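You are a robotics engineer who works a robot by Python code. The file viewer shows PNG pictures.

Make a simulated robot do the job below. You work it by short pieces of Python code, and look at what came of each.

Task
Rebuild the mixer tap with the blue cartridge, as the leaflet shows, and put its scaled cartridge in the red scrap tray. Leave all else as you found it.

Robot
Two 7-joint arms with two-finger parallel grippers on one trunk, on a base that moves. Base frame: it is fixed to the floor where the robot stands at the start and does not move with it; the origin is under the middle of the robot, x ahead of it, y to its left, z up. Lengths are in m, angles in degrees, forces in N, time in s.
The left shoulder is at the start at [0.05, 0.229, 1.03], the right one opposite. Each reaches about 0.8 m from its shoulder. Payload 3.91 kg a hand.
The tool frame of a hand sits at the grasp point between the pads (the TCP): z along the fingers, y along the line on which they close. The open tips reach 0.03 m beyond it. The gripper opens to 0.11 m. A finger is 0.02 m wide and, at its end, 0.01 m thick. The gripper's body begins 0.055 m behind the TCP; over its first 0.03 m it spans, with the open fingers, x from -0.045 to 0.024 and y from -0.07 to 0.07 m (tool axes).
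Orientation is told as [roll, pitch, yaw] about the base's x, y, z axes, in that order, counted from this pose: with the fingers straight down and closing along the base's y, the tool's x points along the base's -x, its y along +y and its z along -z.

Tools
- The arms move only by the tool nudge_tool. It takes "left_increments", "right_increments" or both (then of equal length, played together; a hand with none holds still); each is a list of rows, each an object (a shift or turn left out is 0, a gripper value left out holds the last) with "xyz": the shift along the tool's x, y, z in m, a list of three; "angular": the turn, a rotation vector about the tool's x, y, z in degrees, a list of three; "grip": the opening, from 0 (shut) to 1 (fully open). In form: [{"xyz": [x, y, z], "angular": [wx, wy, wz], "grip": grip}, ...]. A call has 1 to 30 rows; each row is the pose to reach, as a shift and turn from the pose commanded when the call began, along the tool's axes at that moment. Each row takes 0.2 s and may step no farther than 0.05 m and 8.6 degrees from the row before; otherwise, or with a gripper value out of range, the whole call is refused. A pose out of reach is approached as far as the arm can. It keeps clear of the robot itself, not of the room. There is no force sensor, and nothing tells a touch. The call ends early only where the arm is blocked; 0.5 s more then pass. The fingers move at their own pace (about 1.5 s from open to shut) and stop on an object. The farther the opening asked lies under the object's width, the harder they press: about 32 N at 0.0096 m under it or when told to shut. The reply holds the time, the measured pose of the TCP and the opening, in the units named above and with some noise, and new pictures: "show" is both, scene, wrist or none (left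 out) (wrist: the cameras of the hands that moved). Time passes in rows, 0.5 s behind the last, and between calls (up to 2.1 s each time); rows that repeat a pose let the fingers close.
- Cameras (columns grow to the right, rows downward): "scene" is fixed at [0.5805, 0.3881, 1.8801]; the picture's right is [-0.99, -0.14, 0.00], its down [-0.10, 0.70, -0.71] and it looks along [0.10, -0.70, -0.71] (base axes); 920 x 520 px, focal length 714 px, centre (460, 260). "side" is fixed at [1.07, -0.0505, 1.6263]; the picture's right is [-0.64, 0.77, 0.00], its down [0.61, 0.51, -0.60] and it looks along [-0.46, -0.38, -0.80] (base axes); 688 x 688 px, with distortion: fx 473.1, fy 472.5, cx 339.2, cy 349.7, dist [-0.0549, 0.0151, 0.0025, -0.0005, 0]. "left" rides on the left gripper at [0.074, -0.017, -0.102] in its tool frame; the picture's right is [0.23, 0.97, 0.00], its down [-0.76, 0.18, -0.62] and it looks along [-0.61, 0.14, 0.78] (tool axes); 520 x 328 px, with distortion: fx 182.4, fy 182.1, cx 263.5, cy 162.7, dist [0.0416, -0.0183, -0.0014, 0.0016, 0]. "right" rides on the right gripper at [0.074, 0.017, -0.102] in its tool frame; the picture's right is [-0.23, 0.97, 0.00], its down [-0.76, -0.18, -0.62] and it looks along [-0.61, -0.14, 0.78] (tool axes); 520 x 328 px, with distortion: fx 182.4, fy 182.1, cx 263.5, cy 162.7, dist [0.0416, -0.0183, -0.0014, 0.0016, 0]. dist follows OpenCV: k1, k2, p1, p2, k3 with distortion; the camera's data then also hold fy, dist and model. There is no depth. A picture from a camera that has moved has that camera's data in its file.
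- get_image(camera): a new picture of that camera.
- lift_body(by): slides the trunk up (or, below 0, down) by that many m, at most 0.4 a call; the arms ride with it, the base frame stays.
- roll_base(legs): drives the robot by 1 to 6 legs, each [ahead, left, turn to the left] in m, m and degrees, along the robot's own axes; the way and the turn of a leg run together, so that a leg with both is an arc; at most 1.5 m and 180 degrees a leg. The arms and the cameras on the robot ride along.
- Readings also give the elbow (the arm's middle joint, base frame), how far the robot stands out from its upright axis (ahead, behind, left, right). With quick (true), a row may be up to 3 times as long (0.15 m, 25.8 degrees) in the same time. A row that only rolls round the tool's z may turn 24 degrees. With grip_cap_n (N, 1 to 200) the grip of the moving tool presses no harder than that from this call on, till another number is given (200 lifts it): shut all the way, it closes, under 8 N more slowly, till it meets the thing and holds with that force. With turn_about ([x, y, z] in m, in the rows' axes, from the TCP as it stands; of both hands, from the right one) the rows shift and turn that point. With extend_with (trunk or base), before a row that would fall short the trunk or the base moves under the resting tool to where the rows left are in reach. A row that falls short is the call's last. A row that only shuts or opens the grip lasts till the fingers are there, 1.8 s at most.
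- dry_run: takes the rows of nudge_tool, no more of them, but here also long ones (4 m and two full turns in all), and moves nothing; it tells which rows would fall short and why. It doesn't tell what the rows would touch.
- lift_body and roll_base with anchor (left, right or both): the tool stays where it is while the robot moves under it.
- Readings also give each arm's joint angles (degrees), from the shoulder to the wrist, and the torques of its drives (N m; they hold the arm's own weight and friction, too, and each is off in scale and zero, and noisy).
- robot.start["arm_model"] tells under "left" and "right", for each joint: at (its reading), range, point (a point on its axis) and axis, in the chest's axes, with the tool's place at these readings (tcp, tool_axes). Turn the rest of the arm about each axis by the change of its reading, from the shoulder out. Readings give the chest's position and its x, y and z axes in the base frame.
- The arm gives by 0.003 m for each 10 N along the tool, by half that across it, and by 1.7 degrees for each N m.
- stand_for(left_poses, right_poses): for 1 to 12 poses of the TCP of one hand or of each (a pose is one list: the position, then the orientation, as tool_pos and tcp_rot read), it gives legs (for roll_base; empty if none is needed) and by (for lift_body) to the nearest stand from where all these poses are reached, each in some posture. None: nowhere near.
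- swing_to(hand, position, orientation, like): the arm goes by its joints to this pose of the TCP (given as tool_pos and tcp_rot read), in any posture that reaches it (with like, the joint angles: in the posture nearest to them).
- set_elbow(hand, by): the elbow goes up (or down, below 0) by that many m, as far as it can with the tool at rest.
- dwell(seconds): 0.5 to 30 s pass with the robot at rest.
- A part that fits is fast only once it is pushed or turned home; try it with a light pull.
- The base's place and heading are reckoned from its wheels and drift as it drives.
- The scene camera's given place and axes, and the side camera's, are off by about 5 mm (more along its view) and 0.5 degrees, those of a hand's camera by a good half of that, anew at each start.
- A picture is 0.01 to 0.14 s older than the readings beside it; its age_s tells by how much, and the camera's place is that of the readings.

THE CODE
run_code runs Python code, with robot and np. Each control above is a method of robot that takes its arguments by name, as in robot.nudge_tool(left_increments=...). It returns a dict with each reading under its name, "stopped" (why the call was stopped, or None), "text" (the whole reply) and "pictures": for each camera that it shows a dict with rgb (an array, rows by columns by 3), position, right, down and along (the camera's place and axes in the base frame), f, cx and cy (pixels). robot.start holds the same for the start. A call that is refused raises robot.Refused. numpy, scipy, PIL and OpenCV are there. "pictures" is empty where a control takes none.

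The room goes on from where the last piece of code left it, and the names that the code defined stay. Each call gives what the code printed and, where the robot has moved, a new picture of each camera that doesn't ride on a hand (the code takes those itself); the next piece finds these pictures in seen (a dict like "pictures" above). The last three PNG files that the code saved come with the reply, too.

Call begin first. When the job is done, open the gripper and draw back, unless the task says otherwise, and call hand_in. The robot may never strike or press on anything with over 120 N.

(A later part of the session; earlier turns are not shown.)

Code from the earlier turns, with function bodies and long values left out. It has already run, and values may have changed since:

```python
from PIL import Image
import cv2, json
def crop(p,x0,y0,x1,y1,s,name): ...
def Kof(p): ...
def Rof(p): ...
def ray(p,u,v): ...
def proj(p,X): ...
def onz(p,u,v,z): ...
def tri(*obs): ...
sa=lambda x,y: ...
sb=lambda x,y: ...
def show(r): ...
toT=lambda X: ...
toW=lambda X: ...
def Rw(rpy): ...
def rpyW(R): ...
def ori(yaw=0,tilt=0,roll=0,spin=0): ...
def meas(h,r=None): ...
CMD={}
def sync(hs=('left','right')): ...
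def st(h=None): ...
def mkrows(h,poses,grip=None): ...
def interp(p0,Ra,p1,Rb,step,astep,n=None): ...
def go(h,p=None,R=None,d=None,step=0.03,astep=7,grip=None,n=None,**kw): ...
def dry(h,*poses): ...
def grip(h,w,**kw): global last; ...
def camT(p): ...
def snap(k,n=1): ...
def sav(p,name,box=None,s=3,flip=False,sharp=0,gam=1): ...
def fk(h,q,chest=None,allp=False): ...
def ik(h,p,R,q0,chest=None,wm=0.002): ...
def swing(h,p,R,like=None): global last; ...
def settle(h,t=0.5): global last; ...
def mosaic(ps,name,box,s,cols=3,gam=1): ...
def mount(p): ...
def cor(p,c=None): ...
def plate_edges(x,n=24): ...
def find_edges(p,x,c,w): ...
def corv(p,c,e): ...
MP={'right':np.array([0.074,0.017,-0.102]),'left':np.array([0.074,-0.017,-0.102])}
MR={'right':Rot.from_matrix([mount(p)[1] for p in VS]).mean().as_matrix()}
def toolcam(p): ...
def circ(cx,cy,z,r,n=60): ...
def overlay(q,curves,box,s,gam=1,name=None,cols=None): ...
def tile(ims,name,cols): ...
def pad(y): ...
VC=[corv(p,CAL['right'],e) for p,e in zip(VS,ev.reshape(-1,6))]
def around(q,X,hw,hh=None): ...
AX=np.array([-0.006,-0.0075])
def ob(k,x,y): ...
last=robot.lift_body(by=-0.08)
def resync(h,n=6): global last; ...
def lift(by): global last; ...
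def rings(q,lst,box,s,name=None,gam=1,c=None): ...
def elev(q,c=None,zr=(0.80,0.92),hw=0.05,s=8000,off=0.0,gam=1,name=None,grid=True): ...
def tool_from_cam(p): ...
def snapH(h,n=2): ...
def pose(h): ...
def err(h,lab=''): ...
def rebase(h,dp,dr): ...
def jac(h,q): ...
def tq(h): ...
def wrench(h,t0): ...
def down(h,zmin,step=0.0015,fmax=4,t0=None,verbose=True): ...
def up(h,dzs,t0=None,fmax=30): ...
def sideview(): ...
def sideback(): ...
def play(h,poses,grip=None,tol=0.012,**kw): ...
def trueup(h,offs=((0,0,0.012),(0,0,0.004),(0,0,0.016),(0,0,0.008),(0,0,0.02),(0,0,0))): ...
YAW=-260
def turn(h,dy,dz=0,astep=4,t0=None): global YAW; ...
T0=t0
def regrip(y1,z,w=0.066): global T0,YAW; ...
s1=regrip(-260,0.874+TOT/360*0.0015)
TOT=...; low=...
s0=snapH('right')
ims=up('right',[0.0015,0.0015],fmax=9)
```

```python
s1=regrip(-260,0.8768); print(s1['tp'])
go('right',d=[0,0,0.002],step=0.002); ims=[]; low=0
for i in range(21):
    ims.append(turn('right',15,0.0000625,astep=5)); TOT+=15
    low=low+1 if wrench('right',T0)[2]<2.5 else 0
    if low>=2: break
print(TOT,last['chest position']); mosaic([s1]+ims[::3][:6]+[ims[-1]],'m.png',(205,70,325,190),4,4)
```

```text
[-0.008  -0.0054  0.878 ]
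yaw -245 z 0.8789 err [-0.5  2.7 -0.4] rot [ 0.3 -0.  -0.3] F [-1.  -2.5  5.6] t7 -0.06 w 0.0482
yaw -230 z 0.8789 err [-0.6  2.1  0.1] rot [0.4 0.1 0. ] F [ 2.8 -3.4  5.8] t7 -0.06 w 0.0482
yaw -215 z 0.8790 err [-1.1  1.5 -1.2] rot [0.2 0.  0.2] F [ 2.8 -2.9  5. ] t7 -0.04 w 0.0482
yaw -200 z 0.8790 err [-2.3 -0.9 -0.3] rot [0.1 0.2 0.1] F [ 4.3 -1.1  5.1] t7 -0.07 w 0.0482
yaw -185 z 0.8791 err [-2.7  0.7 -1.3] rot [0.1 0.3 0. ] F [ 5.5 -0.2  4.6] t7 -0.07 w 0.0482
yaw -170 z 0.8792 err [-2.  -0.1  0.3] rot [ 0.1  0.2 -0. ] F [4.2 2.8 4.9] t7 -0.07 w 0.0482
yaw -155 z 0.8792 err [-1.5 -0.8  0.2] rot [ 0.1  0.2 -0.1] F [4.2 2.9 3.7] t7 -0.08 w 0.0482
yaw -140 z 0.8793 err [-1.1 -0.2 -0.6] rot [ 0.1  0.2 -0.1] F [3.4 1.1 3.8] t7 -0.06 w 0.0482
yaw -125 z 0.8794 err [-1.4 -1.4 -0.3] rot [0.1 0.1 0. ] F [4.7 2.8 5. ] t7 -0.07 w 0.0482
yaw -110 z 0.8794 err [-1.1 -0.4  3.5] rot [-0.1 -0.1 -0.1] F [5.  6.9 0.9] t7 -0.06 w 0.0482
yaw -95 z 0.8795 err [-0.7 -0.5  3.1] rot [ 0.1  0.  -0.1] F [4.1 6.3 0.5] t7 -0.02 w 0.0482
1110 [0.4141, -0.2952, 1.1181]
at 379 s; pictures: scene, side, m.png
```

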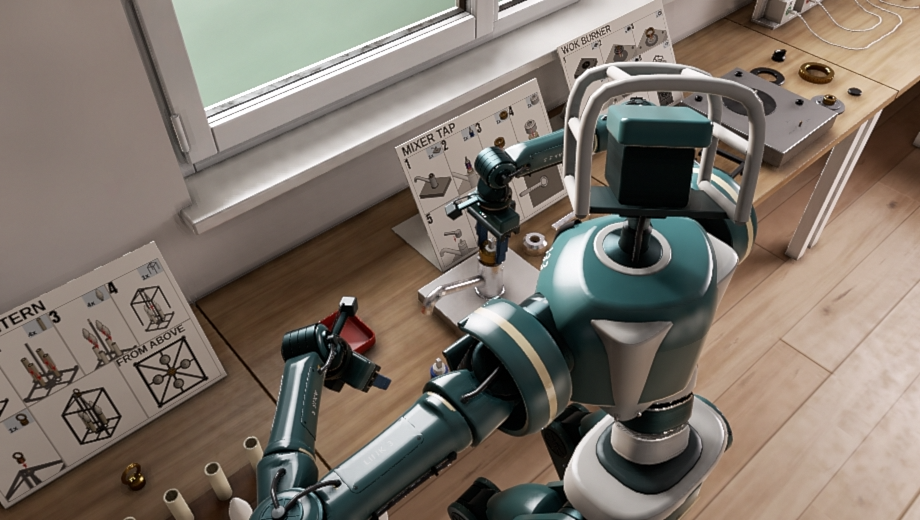

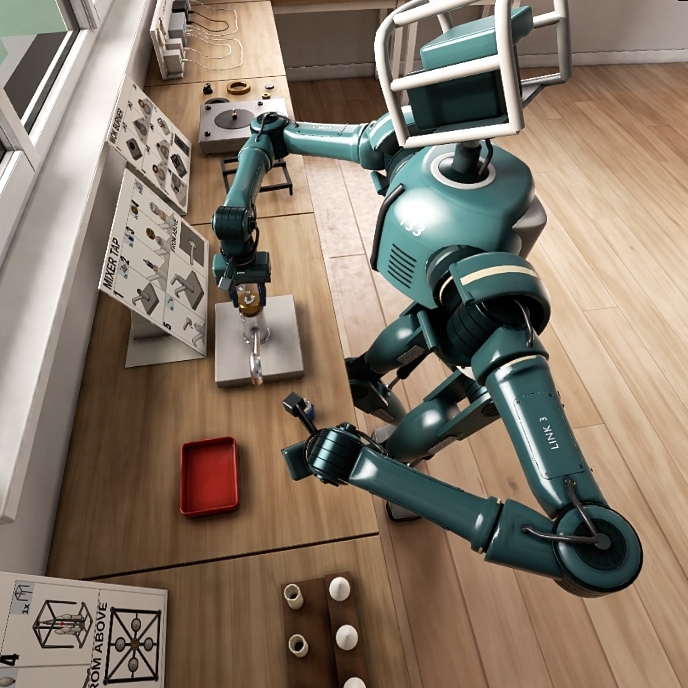

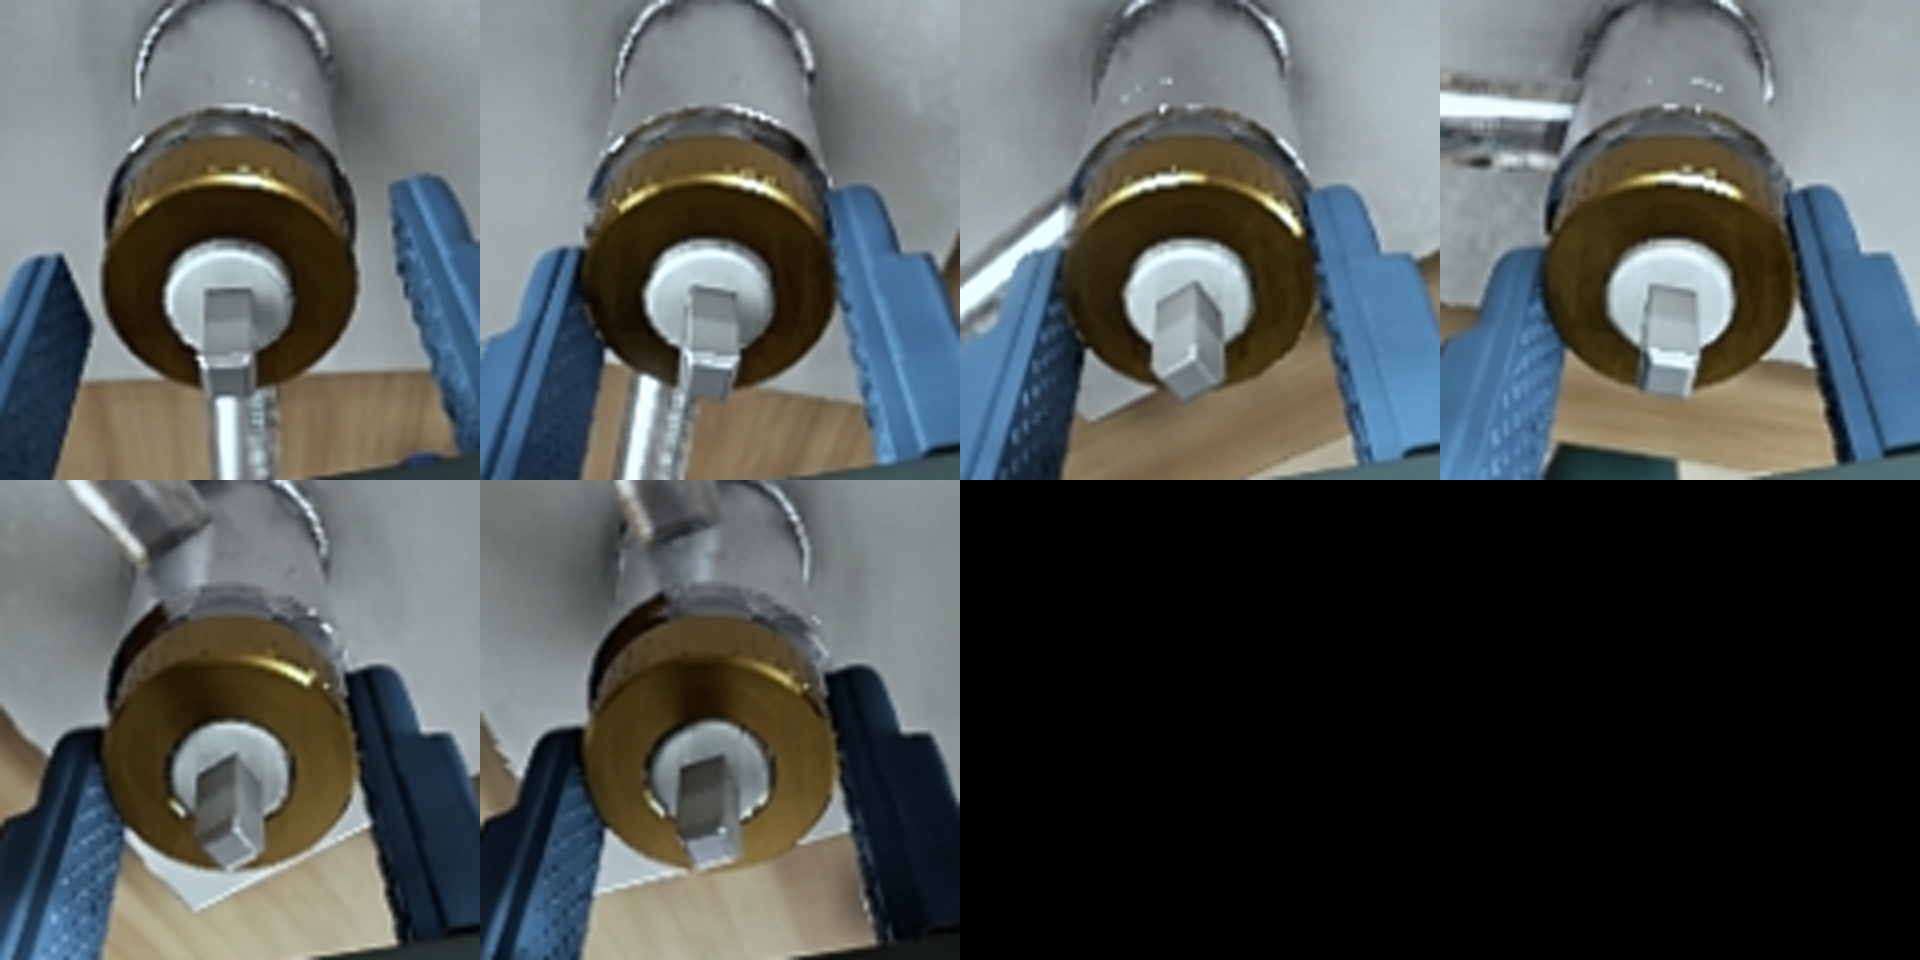

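```python
settle('right',2); err('right'); GN1=snapH('right')
ims=up('right',[0.002,0.003,0.004,0.006,0.01,0.01,0.01],fmax=8)
mosaic([GN1]+ims,'m.png',(205,50,325,190),4,4)
```

```text
cmd [-0.006  -0.0075  0.8795] camerr [ 0.2 -0.2  2.5] toolerr [0.3 0.  2.4] rot [-0.27 -0.08  0.35] w 0.0482 tq [9.53, -1.01, 8.85, 1.01, -0.14, -1.02, 0.04]
z 0.8815 err [ 0.1  0.  -0.2] F [-0.4 -0.5  1.8] M [0.07 0.07 0.02] w 0.0482
z 0.8845 err [0.  0.4 1.9] F [-2.9 -1.8 -0.4] M [ 0.06 -0.16 -0.06] w 0.0482
z 0.8885 err [0.5 1.2 1.6] F [-1.7 -3.9  0.1] M [-0.16  0.09 -0.06] w 0.0482
z 0.8945 err [-0.4  0.7  2.5] F [-0.8 -4.1  0.4] M [-0.21  0.32  0.01] w 0.0482
z 0.9045 err [-1.1  1.3  1.8] F [-0.7 -4.4  0.1] M [-0.15  0.31 -0.  ] w 0.0482
z 0.9145 err [-2.4  0.2  1. ] F [-0.2 -4.6  0.6] M [-0.12  0.46  0.01] w 0.0482
z 0.9245 err [-1.2 -0.6  2.9] F [ 1.  -3.2 -0. ] M [-0.38  0.65 -0.  ] w 0.0482
at 389 s; pictures: scene, side, m.png
```

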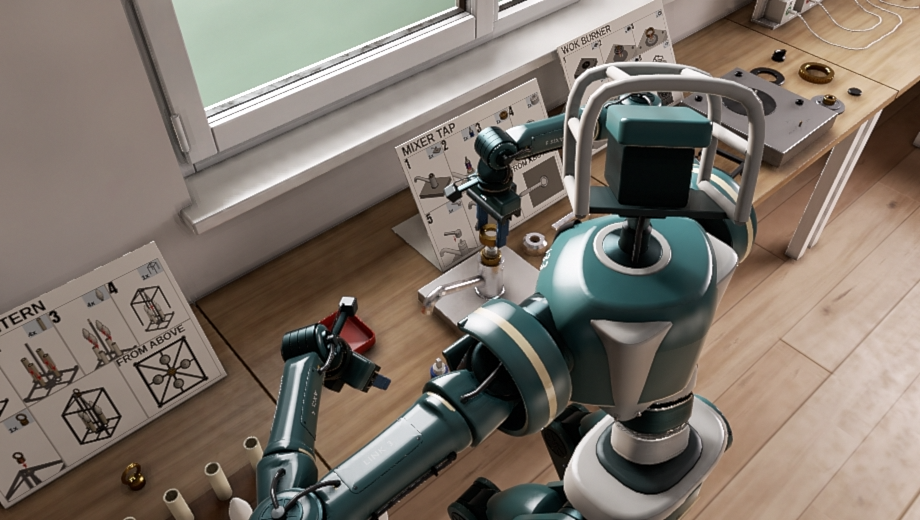

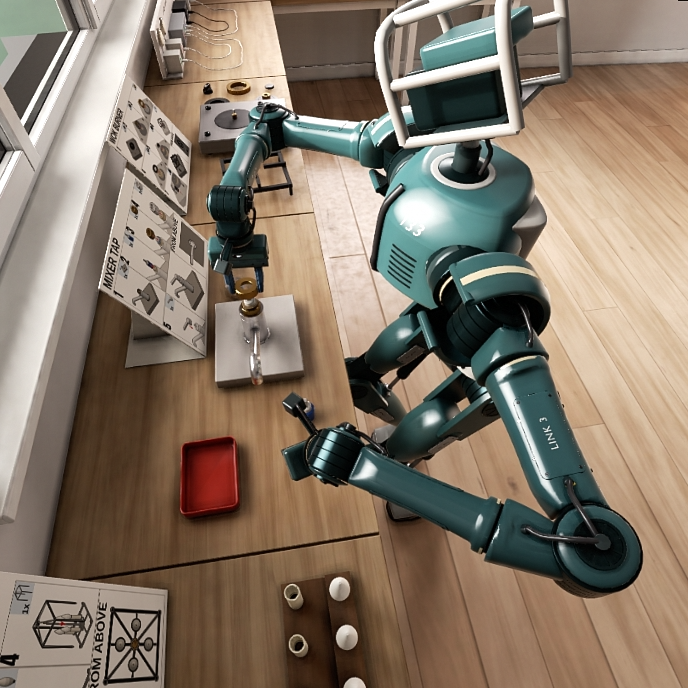

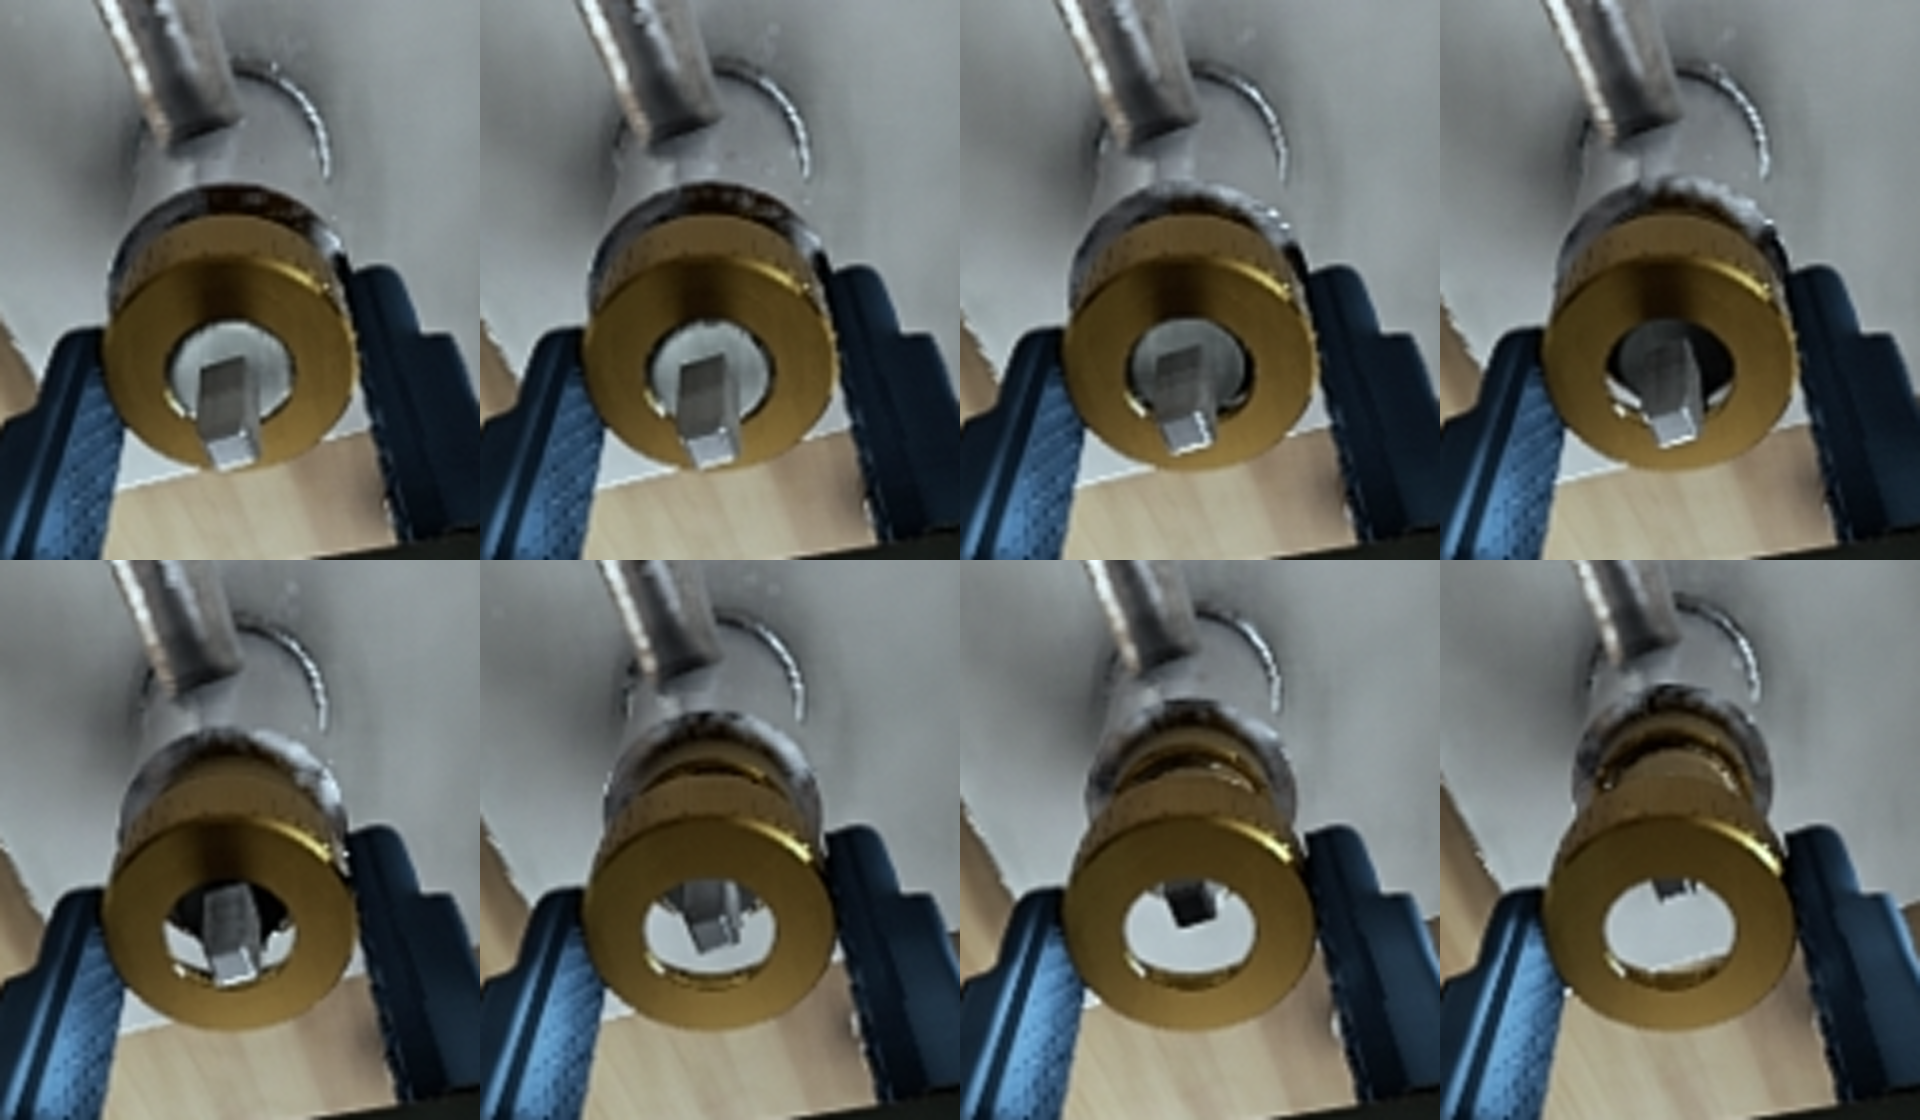

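```python
go('right',[*AX,0.955],step=0.01); YAW=-90.3; go('right',R=ori(YAW)); rebase('right',*trueup('right'))
PKN=np.array([-0.06,-0.195])
go('right',[0.0,-0.15,0.95],step=0.02); go('right',[-0.02,-0.195,0.86],step=0.02); go('right',[*PKN,0.80],step=0.015); st('right'); go('right',[*PKN,0.76],step=0.015); go('right',[*PKN,0.752],step=0.004); down('right',0.738,fmax=3)
GN4=snapH('right'); sav(GN4,'r.png',(160,20,400,190),4)
```

```text
bias mm [-0.36 -0.    2.67] sd [0.15 0.59 0.46] deg [-0.01 -0.06 -0.19]
right p [-0.0595 -0.1939  0.7973] rpy [  0.1   0.  -90.1] err mm [ 0.5  1.1 -2.7] rot err [-0.  -0.1  0.2] w 0.0482 q [70.7, 70.5, -94.9, 120.9, -108.0, 73.8, -36.7] tq [6.08, 2.49, 6.48, 2.13, 0.1, 0.08, 0.08] elb [-0.25 -0.41  1.08]
z 0.7505 err [ 0.5  2.4 -0.8] F [ 1.6 -0.1 -1.3] M [0.11 0.38 0.1 ]
z 0.7490 err [ 1.   0.3 -1.2] F [-0.6 -2.2  0.4] M [ 0.48 -0.05  0.1 ]
z 0.7475 err [ 0.6  0.2 -0.6] F [ 0.9  0.1 -1.1] M [0.01 0.17 0.02]
z 0.7460 err [-0.4 -0.2 -1.7] F [ 1.4 -0.5 -0.6] M [0.22 0.42 0.11]
z 0.7445 err [-0.3  1.4 -0.5] F [ 1.4 -0.1 -0.9] M [0.06 0.25 0.03]
z 0.7430 err [-0.4  1.4  0.7] F [ 2.3 -0.1 -3.4] M [0.16 0.56 0.12]
at 405 s; pictures: scene, side, r.png
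```

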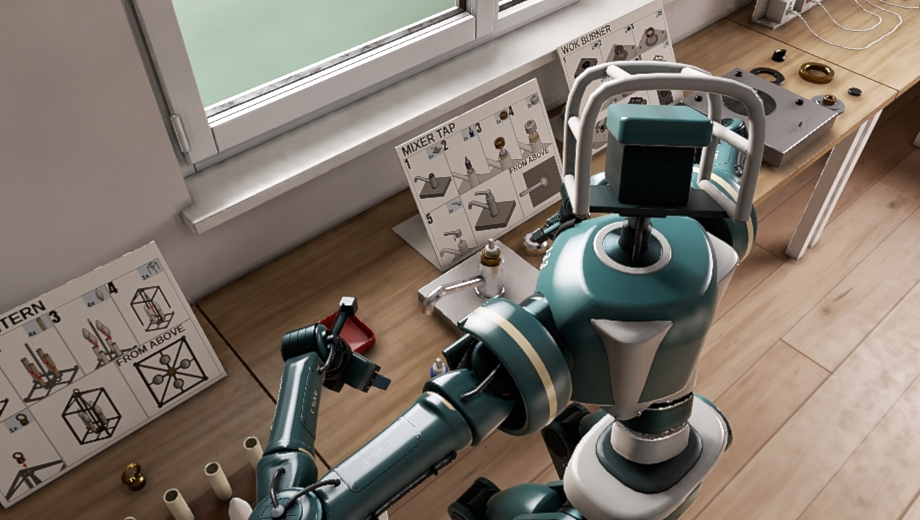

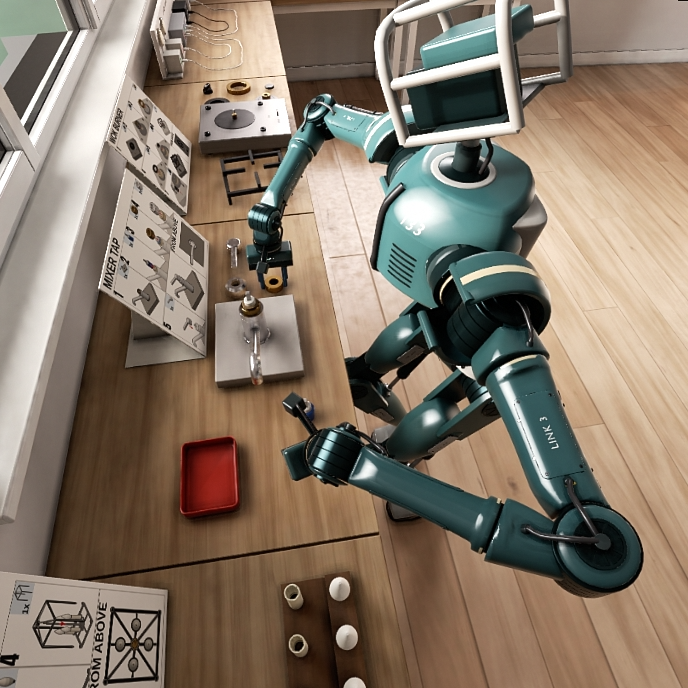

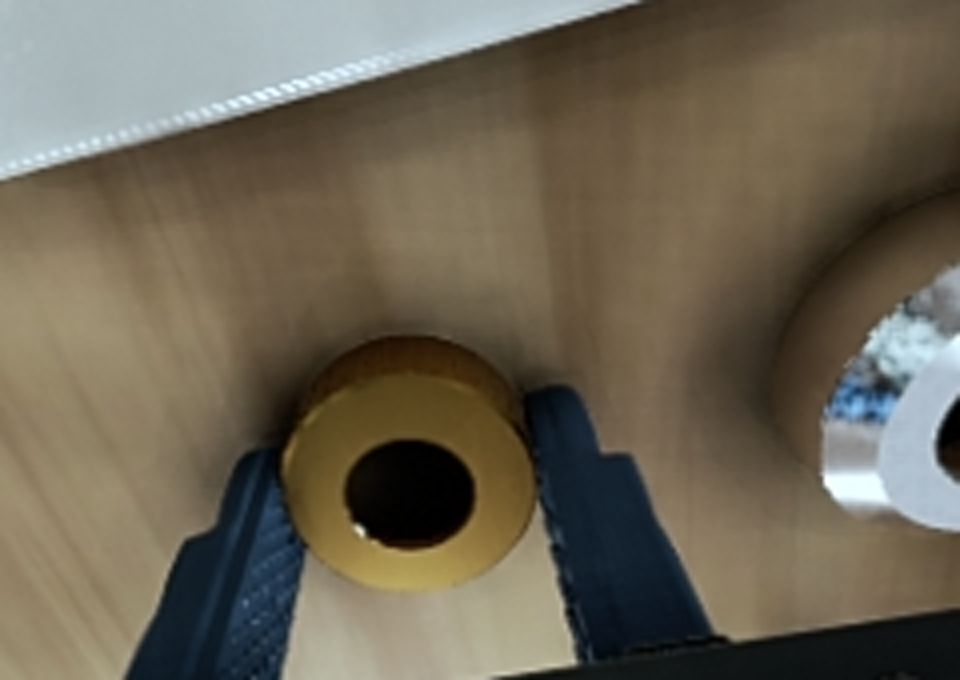

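```python
go('right',[*PKN,0.7443],step=0.003); err('right'); PNpark=CMD['right']; GN4=snapH('right')
grip('right',0.053); grip('right',0.068); GN5=snapH('right')
go('right',[*PKN,0.80],step=0.012); go('right',[-0.02,-0.195,0.86],step=0.02); go('right',[0.0,-0.15,0.95],step=0.02); go('right',[*AX,0.95],step=0.02); go('right',[*AX,0.91],step=0.015)
rebase('right',*trueup('right'))
go('right',[*AX,0.89],step=0.008); OC={}
for yaw in [-90,0,-90,-180,-260]:
    go('right',R=ori(yaw),astep=15); settle('right'); OC[yaw]=snapH('right',3)
YAW=-260
mosaic(list(OC.values()),'m.png',(220,70,310,165),8,2,0.8)
```

```text
cmd [-0.06   -0.195   0.7443] camerr [-0.4  1.5 -0.7] toolerr [ 0.6  0.8 -0.8] rot [-0.05 -0.01  0.33] w 0.0482 tq [6.15, 4.34, 6.1, 2.73, -0.02, -0.01, 0.07]
bias mm [-0.12  0.09 -0.73] sd [0.4  0.53 0.28] deg [-0.01  0.02  0.25]
at 429 s; pictures: scene, side, m.png
```

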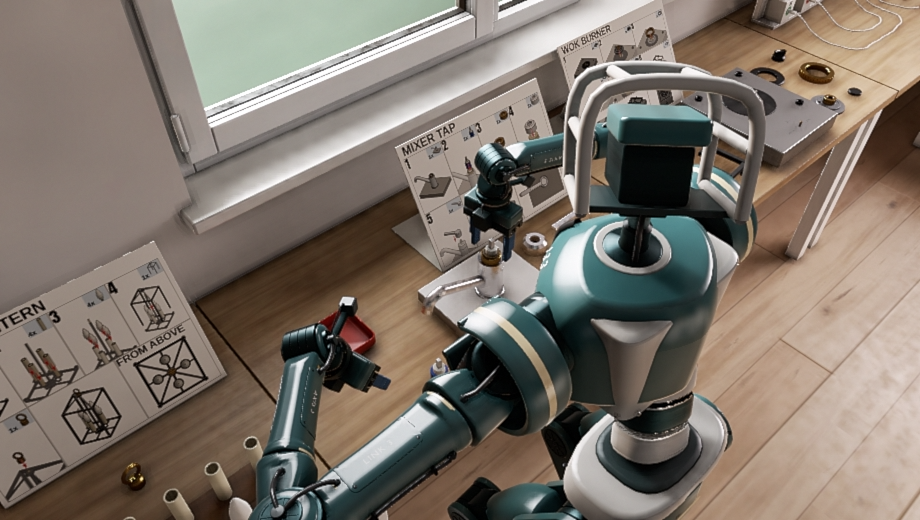

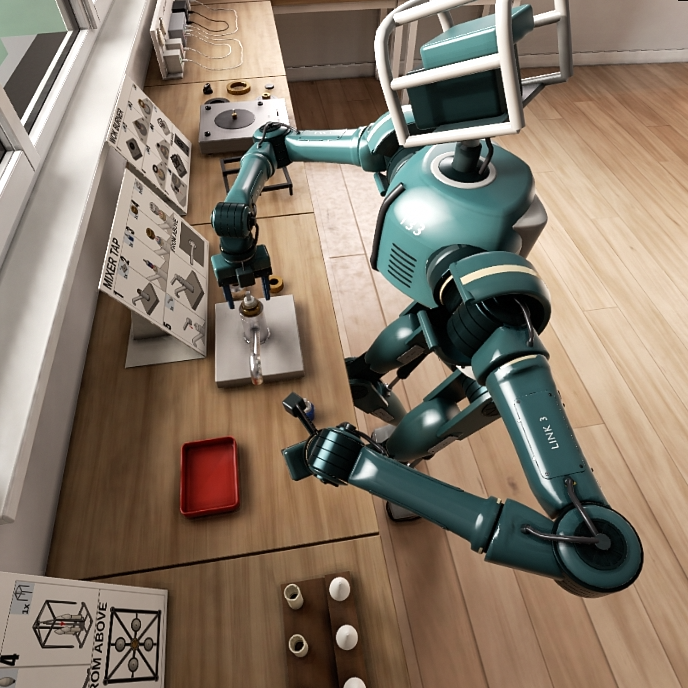

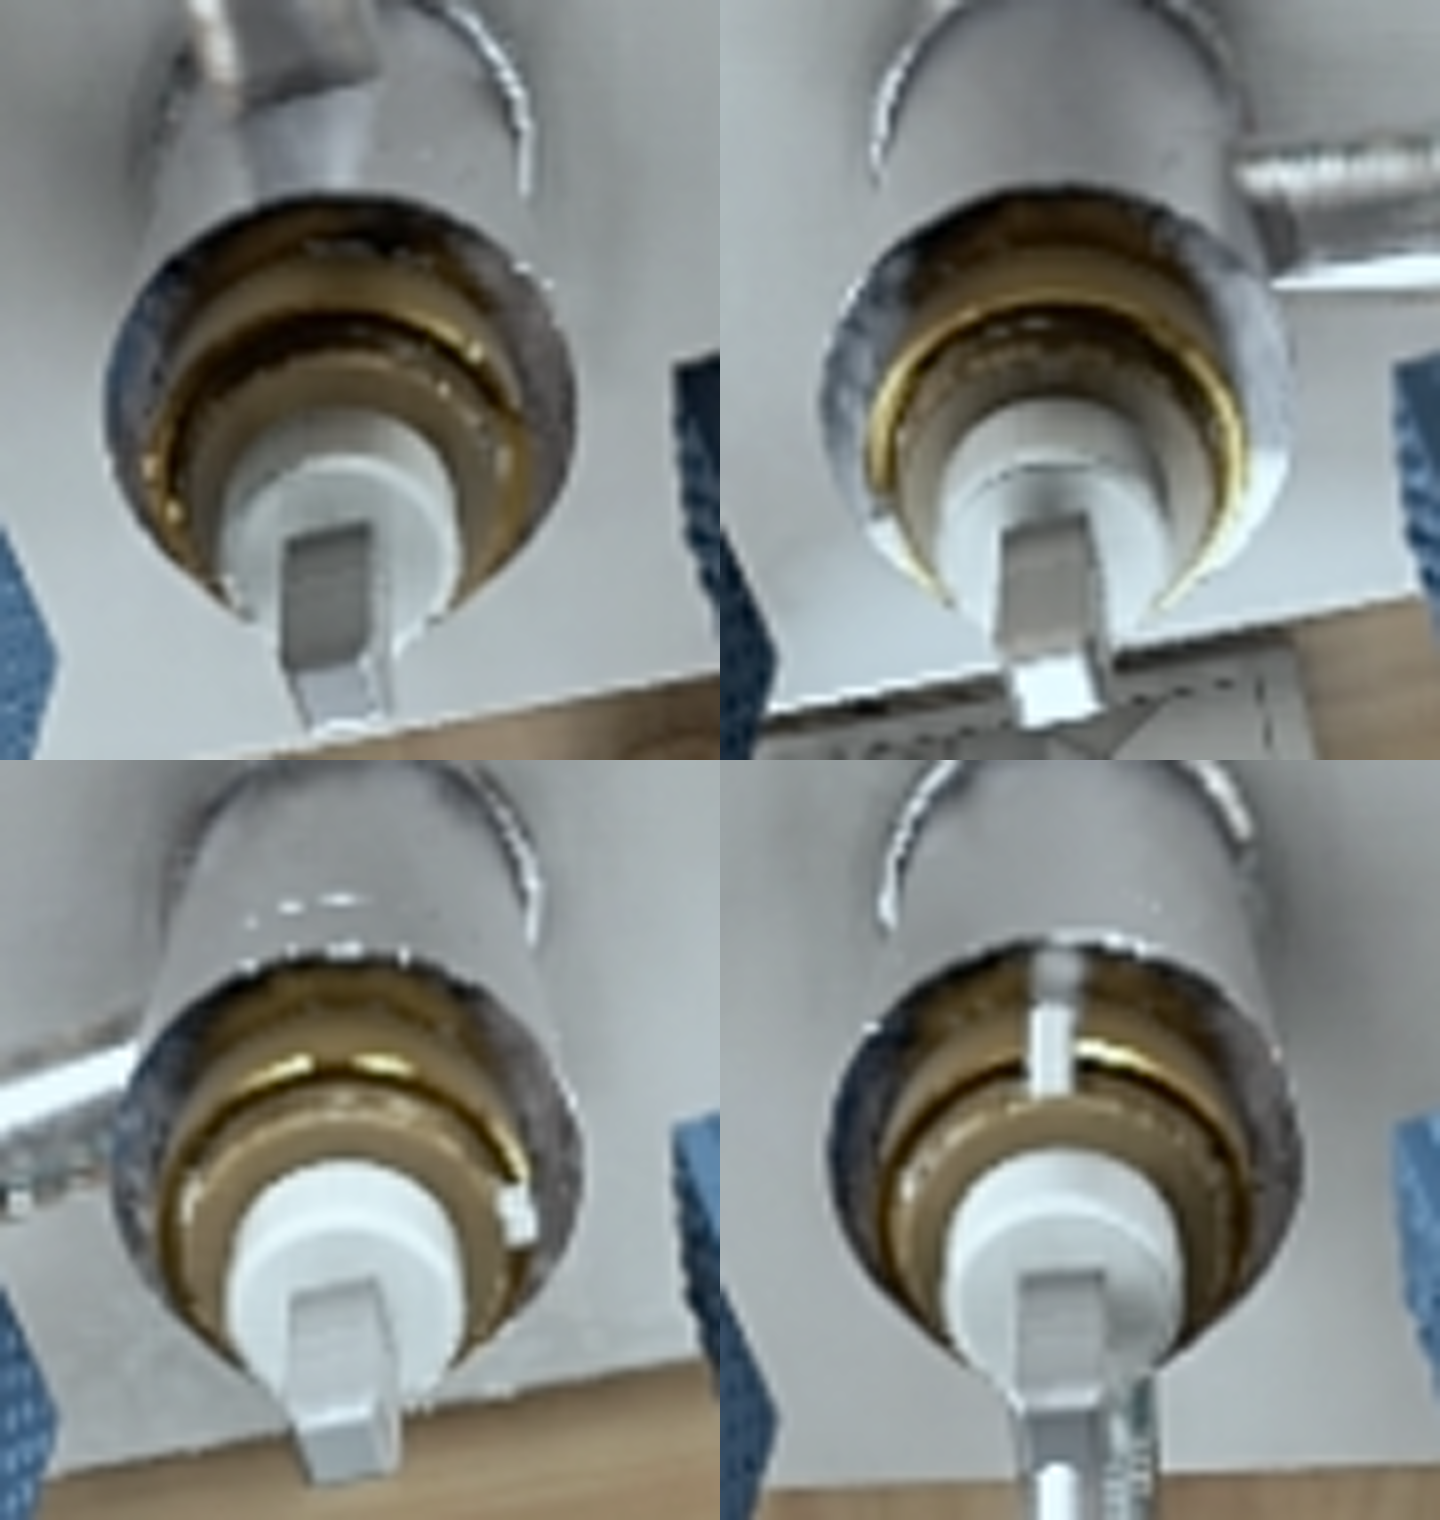

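```python
def topview(q,z,c,hw,s,gam=1,name=None):
    "picture resampled on a level plane: +a up, +b left"
    u=np.arange(hw,-hw,-1/s); Bv,Av=np.meshgrid(u,u)
    X=np.stack([c[0]+Av,c[1]+Bv,np.full_like(Av,z)],-1); Xs=X[::4,::4]
    uv=proj(q,Xs.reshape(-1,3)).reshape(*Xs.shape[:2],2).astype(np.float32)
    gy,gx=np.mgrid[0:len(u),0:len(u)].astype(np.float32)/4
    uv=cv2.remap(uv,gx,gy,cv2.INTER_LINEAR,borderMode=cv2.BORDER_REPLICATE)
    a=q['rgb'] if gam==1 else (255*(q['rgb']/255.)**gam).astype(np.uint8)
    im=np.ascontiguousarray(cv2.remap(a,uv[...,0].copy(),uv[...,1].copy(),cv2.INTER_CUBIC))
    n=len(u)//2; cv2.drawMarker(im,(n,n),(0,255,0),cv2.MARKER_CROSS,14,1)
    if name: Image.fromarray(im).save(name)
    return im
tile([topview(VC[i],0.735,(0.11,0.32),0.12,2000) for i in (16,17,12)],'t.png',3)
ch=toT(last['chest position'])
for cz in [1.12,1.0]:
    for P_ in [(0.09,0.28),(0.11,0.32)]: print(cz,P_,ik('right',np.array([*P_,0.79]),ori(-180),[80,-10,-90,40,-90,80,90],chest=[ch[0],ch[1],cz]))
YAW=-270.3; go('right',[*AX,0.8995],step=0.005,grip=0.03/0.11); go('right',R=ori(YAW),astep=5); st('right'); err('right'); GK0=snapH('right',3)
sav(GK0,'r.png',(220,70,310,165),8,gam=0.8)
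```

```text
1.12 (0.09, 0.28) (array([  72.,  -23.,  -90.,   34., -105.,   76.,   59.]), 0.0159, array([-0.1 ,  0.01,  1.04]))
1.12 (0.11, 0.32) (array([  72.,  -23.,  -90.,   35., -106.,   71.,   60.]), 0.0403, array([-0.1 ,  0.01,  1.04]))
1.0 (0.09, 0.28) (array([ 87., -23., -90.,  38., -92.,  86.,  61.]), 0.0093, array([-0.08,  0.01,  0.99]))
1.0 (0.11, 0.32) (array([ 87., -23., -90.,  38., -93.,  80.,  62.]), 0.033, array([-0.08,  0.01,  0.99]))
right p [-0.0063 -0.0064  0.8997] rpy [ 0.  -0.2 89.8] err mm [-0.3  1.1  0.2] rot err [ 0.2 -0.   0.1] w 0.0304 q [76.5, 35.6, -80.6, 111.6, -99.6, 95.2, 164.9] tq [8.5, 0.49, 7.51, 1.14, -0.06, -0.11, 0.08] elb [-0.1  -0.29  1.06]
 cmd [-0.006  -0.0075  0.8995] camerr [-1.5  2.5  0.3] toolerr [-0.3  1.1  0.2] rot [ 0.17 -0.09  0.22] w 0.0304 tq [8.5, 0.49, 7.51, 1.14, -0.06, -0.11, 0.08]
at 431 s; pictures: scene, side, t.png, r.png
```

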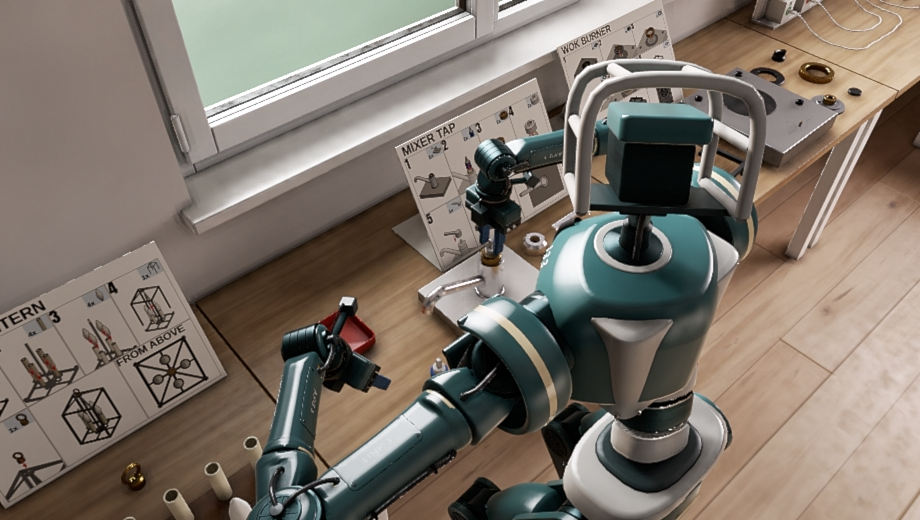

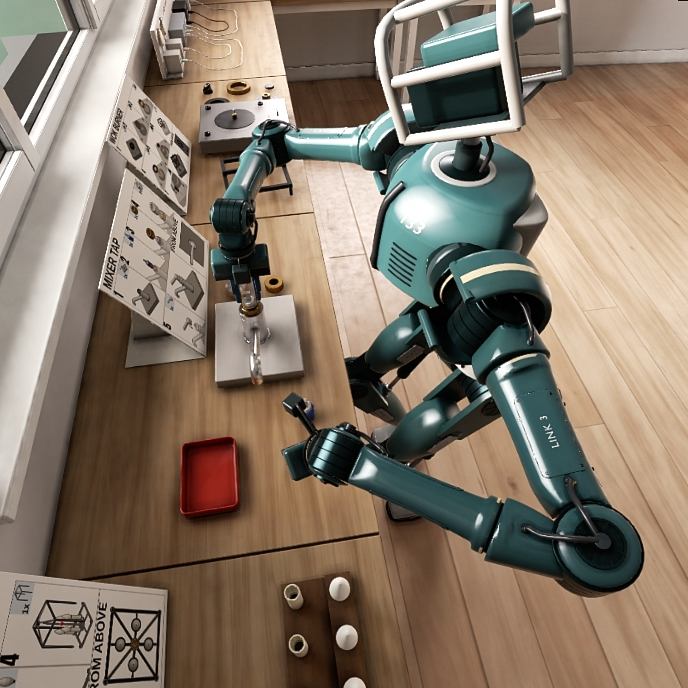

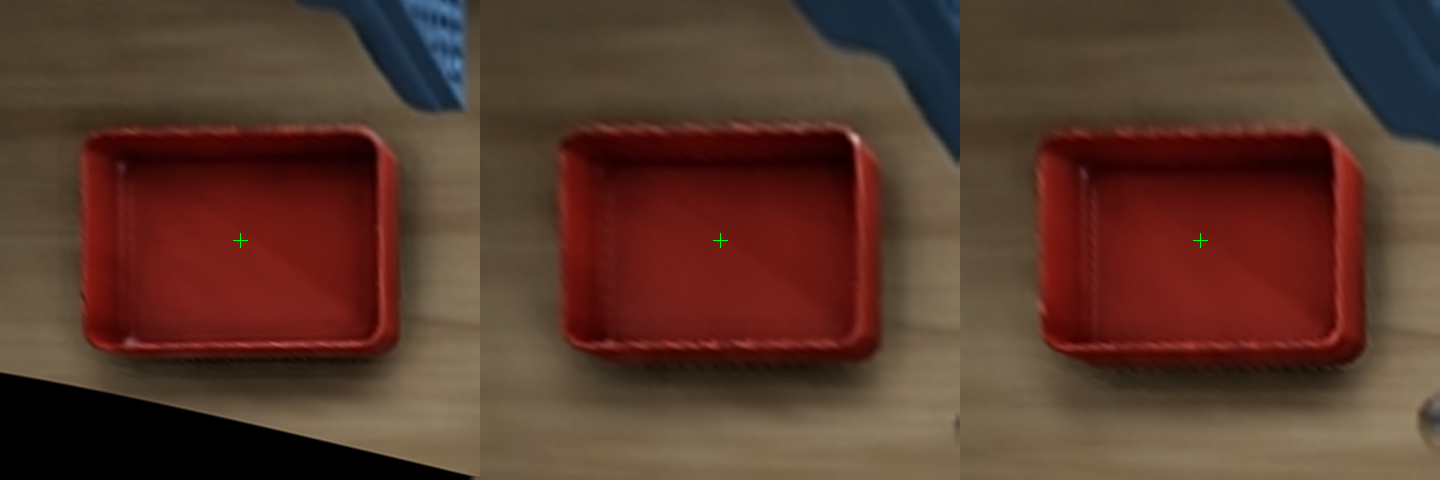

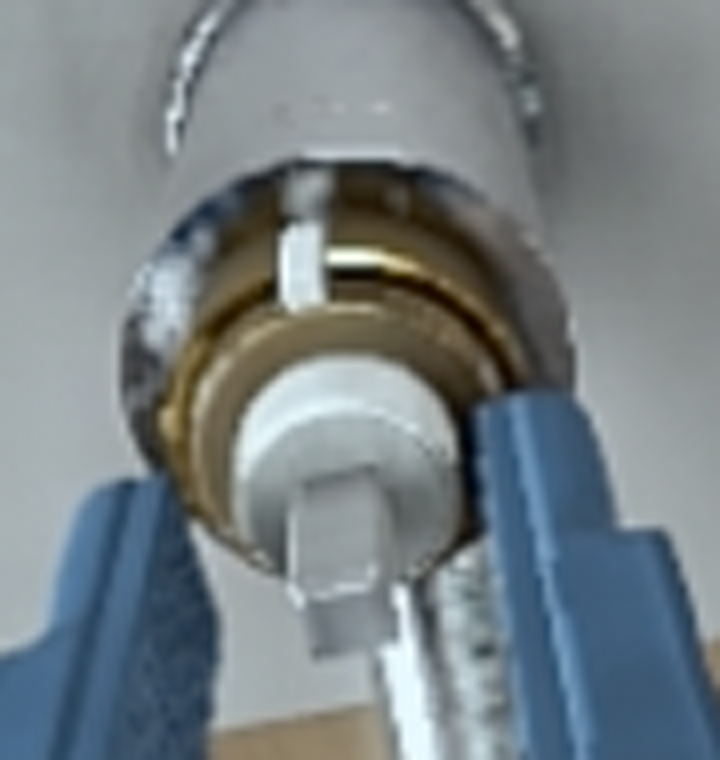

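```python
def cmdcam(p,c=None):
    "camera as if the tool stood exactly at its aim"
    h=p['hand']; pc,Rc=p['cmd'] if c is None else c; q=dict(p); q['position']=pc+Rc@MP[h]; q['right'],q['down'],q['along']=MR[h]@Rc.T; return cor(q)
RG=[(0.84,0.0275),(0.867,0.012),(0.856,0.012),(0.856,0.0175)]
a0=[rings(cmdcam(OC[y]),RG,(220,70,310,165),6,gam=0.8) for y in OC]+[rings(cmdcam(GK0),RG,(220,70,310,165),6,gam=0.8)]
tile(a0,'m.png',3)
```

```text
at 431 s; pictures: m.png
```

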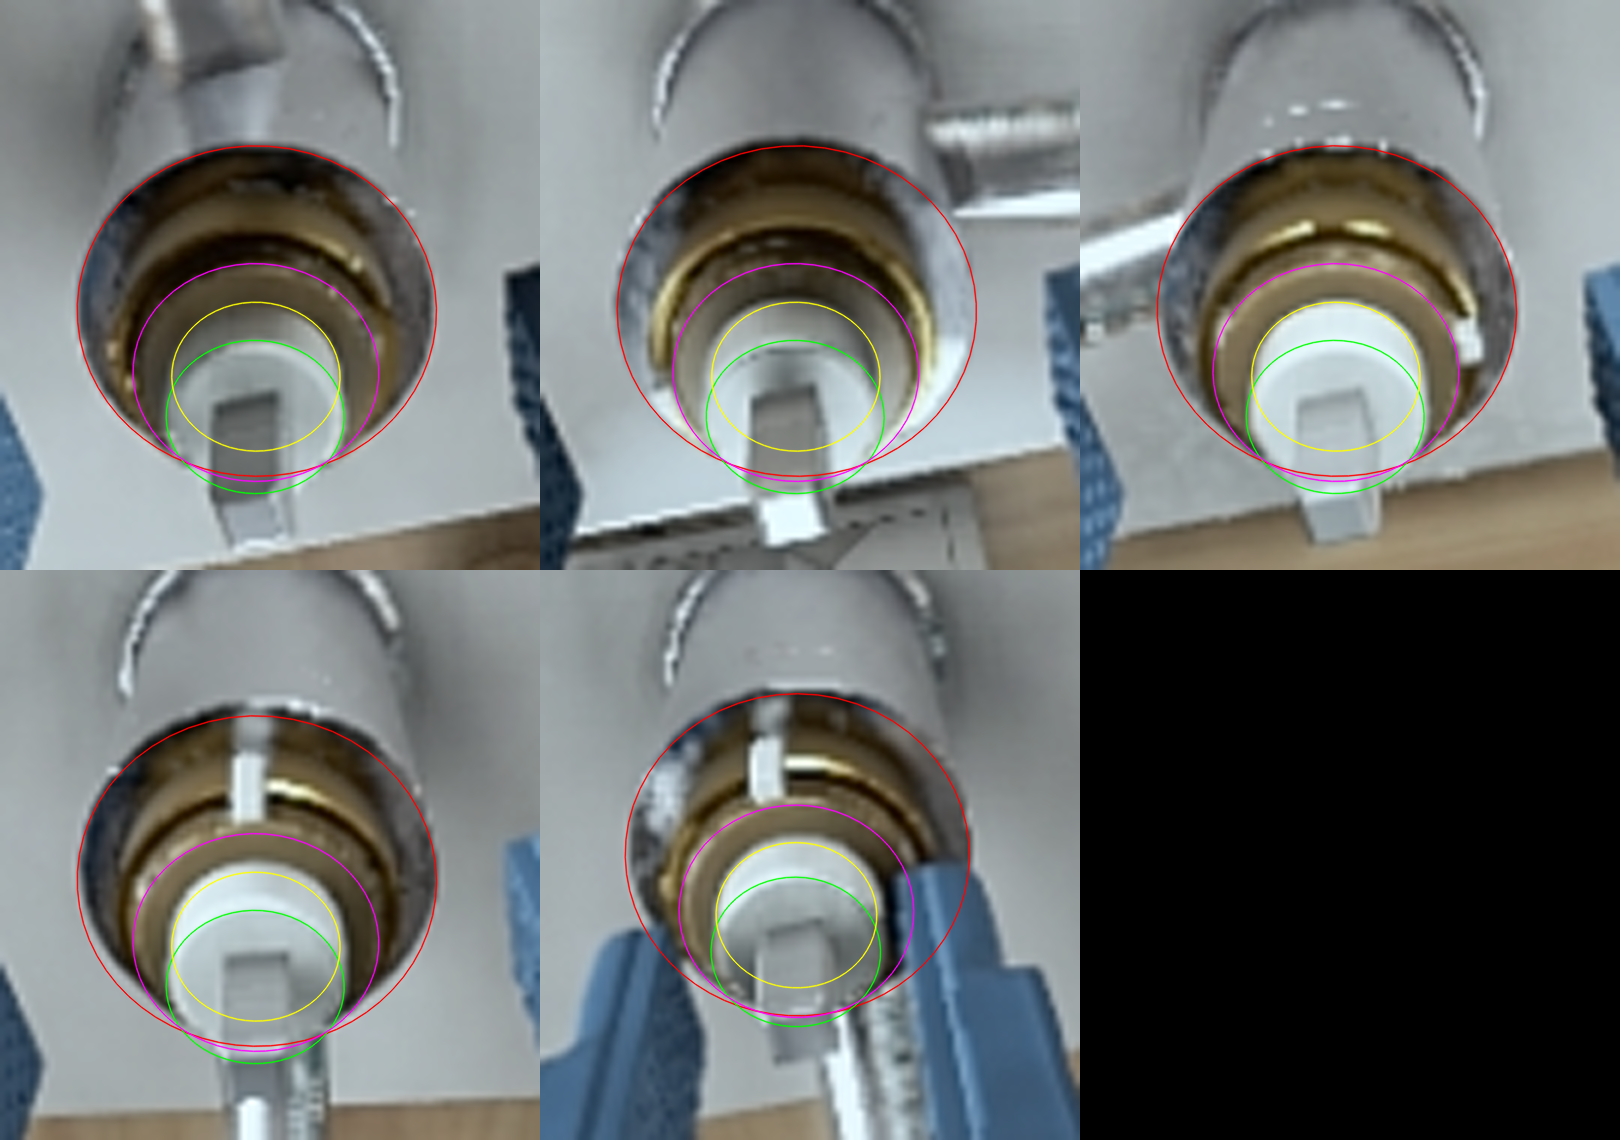

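```python
rebase('right',np.array([0,0.0006,0]),np.zeros(3)); T0=tq('right')
grip('right',0.016); grip('right',0); settle('right'); err('right'); print(wrench('right',T0)); GK1=snapH('right',3); PK=CMD['right']
ims=up('right',[0.0015,0.0015,0.0015,0.0015,0.002],fmax=22)
mosaic([GK1]+ims,'m.png',(220,70,310,165),6,3,0.8)
```

```text
cmd [-0.006  -0.0075  0.8995] camerr [-2.5  0.6 -0.2] toolerr [-0.9 -1.4  0.7] rot [0.24 0.05 0.15] w 0.008 tq [8.88, 0.48, 7.08, 1.24, 0.0, 0.03, 0.03]
[ 0.8376  1.1018  0.7393 -0.2435  0.179   0.0402]
z 0.9010 err [-0.2  0.9  0.6] F [-0.4  0.3  1. ] M [-0.09  0.01 -0.04] w 0.008
z 0.9025 err [-1.2 -0.3 -0.2] F [-0.2 -0.3  1.3] M [ 0.01  0.06 -0.01] w 0.008
z 0.9040 err [ 0.2 -0.6  0.8] F [-0.4  0.1  1.3] M [-0.04  0.04 -0.03] w 0.008
z 0.9055 err [-0.8  1.4  1.2] F [0.2 0.3 1. ] M [-0.07  0.12 -0.02] w 0.008
z 0.9075 err [-1.   1.2  1.5] F [1.4 0.8 0.7] M [-0.09 -0.1  -0.03] w 0.008
at 436 s; pictures: scene, side, m.png
```

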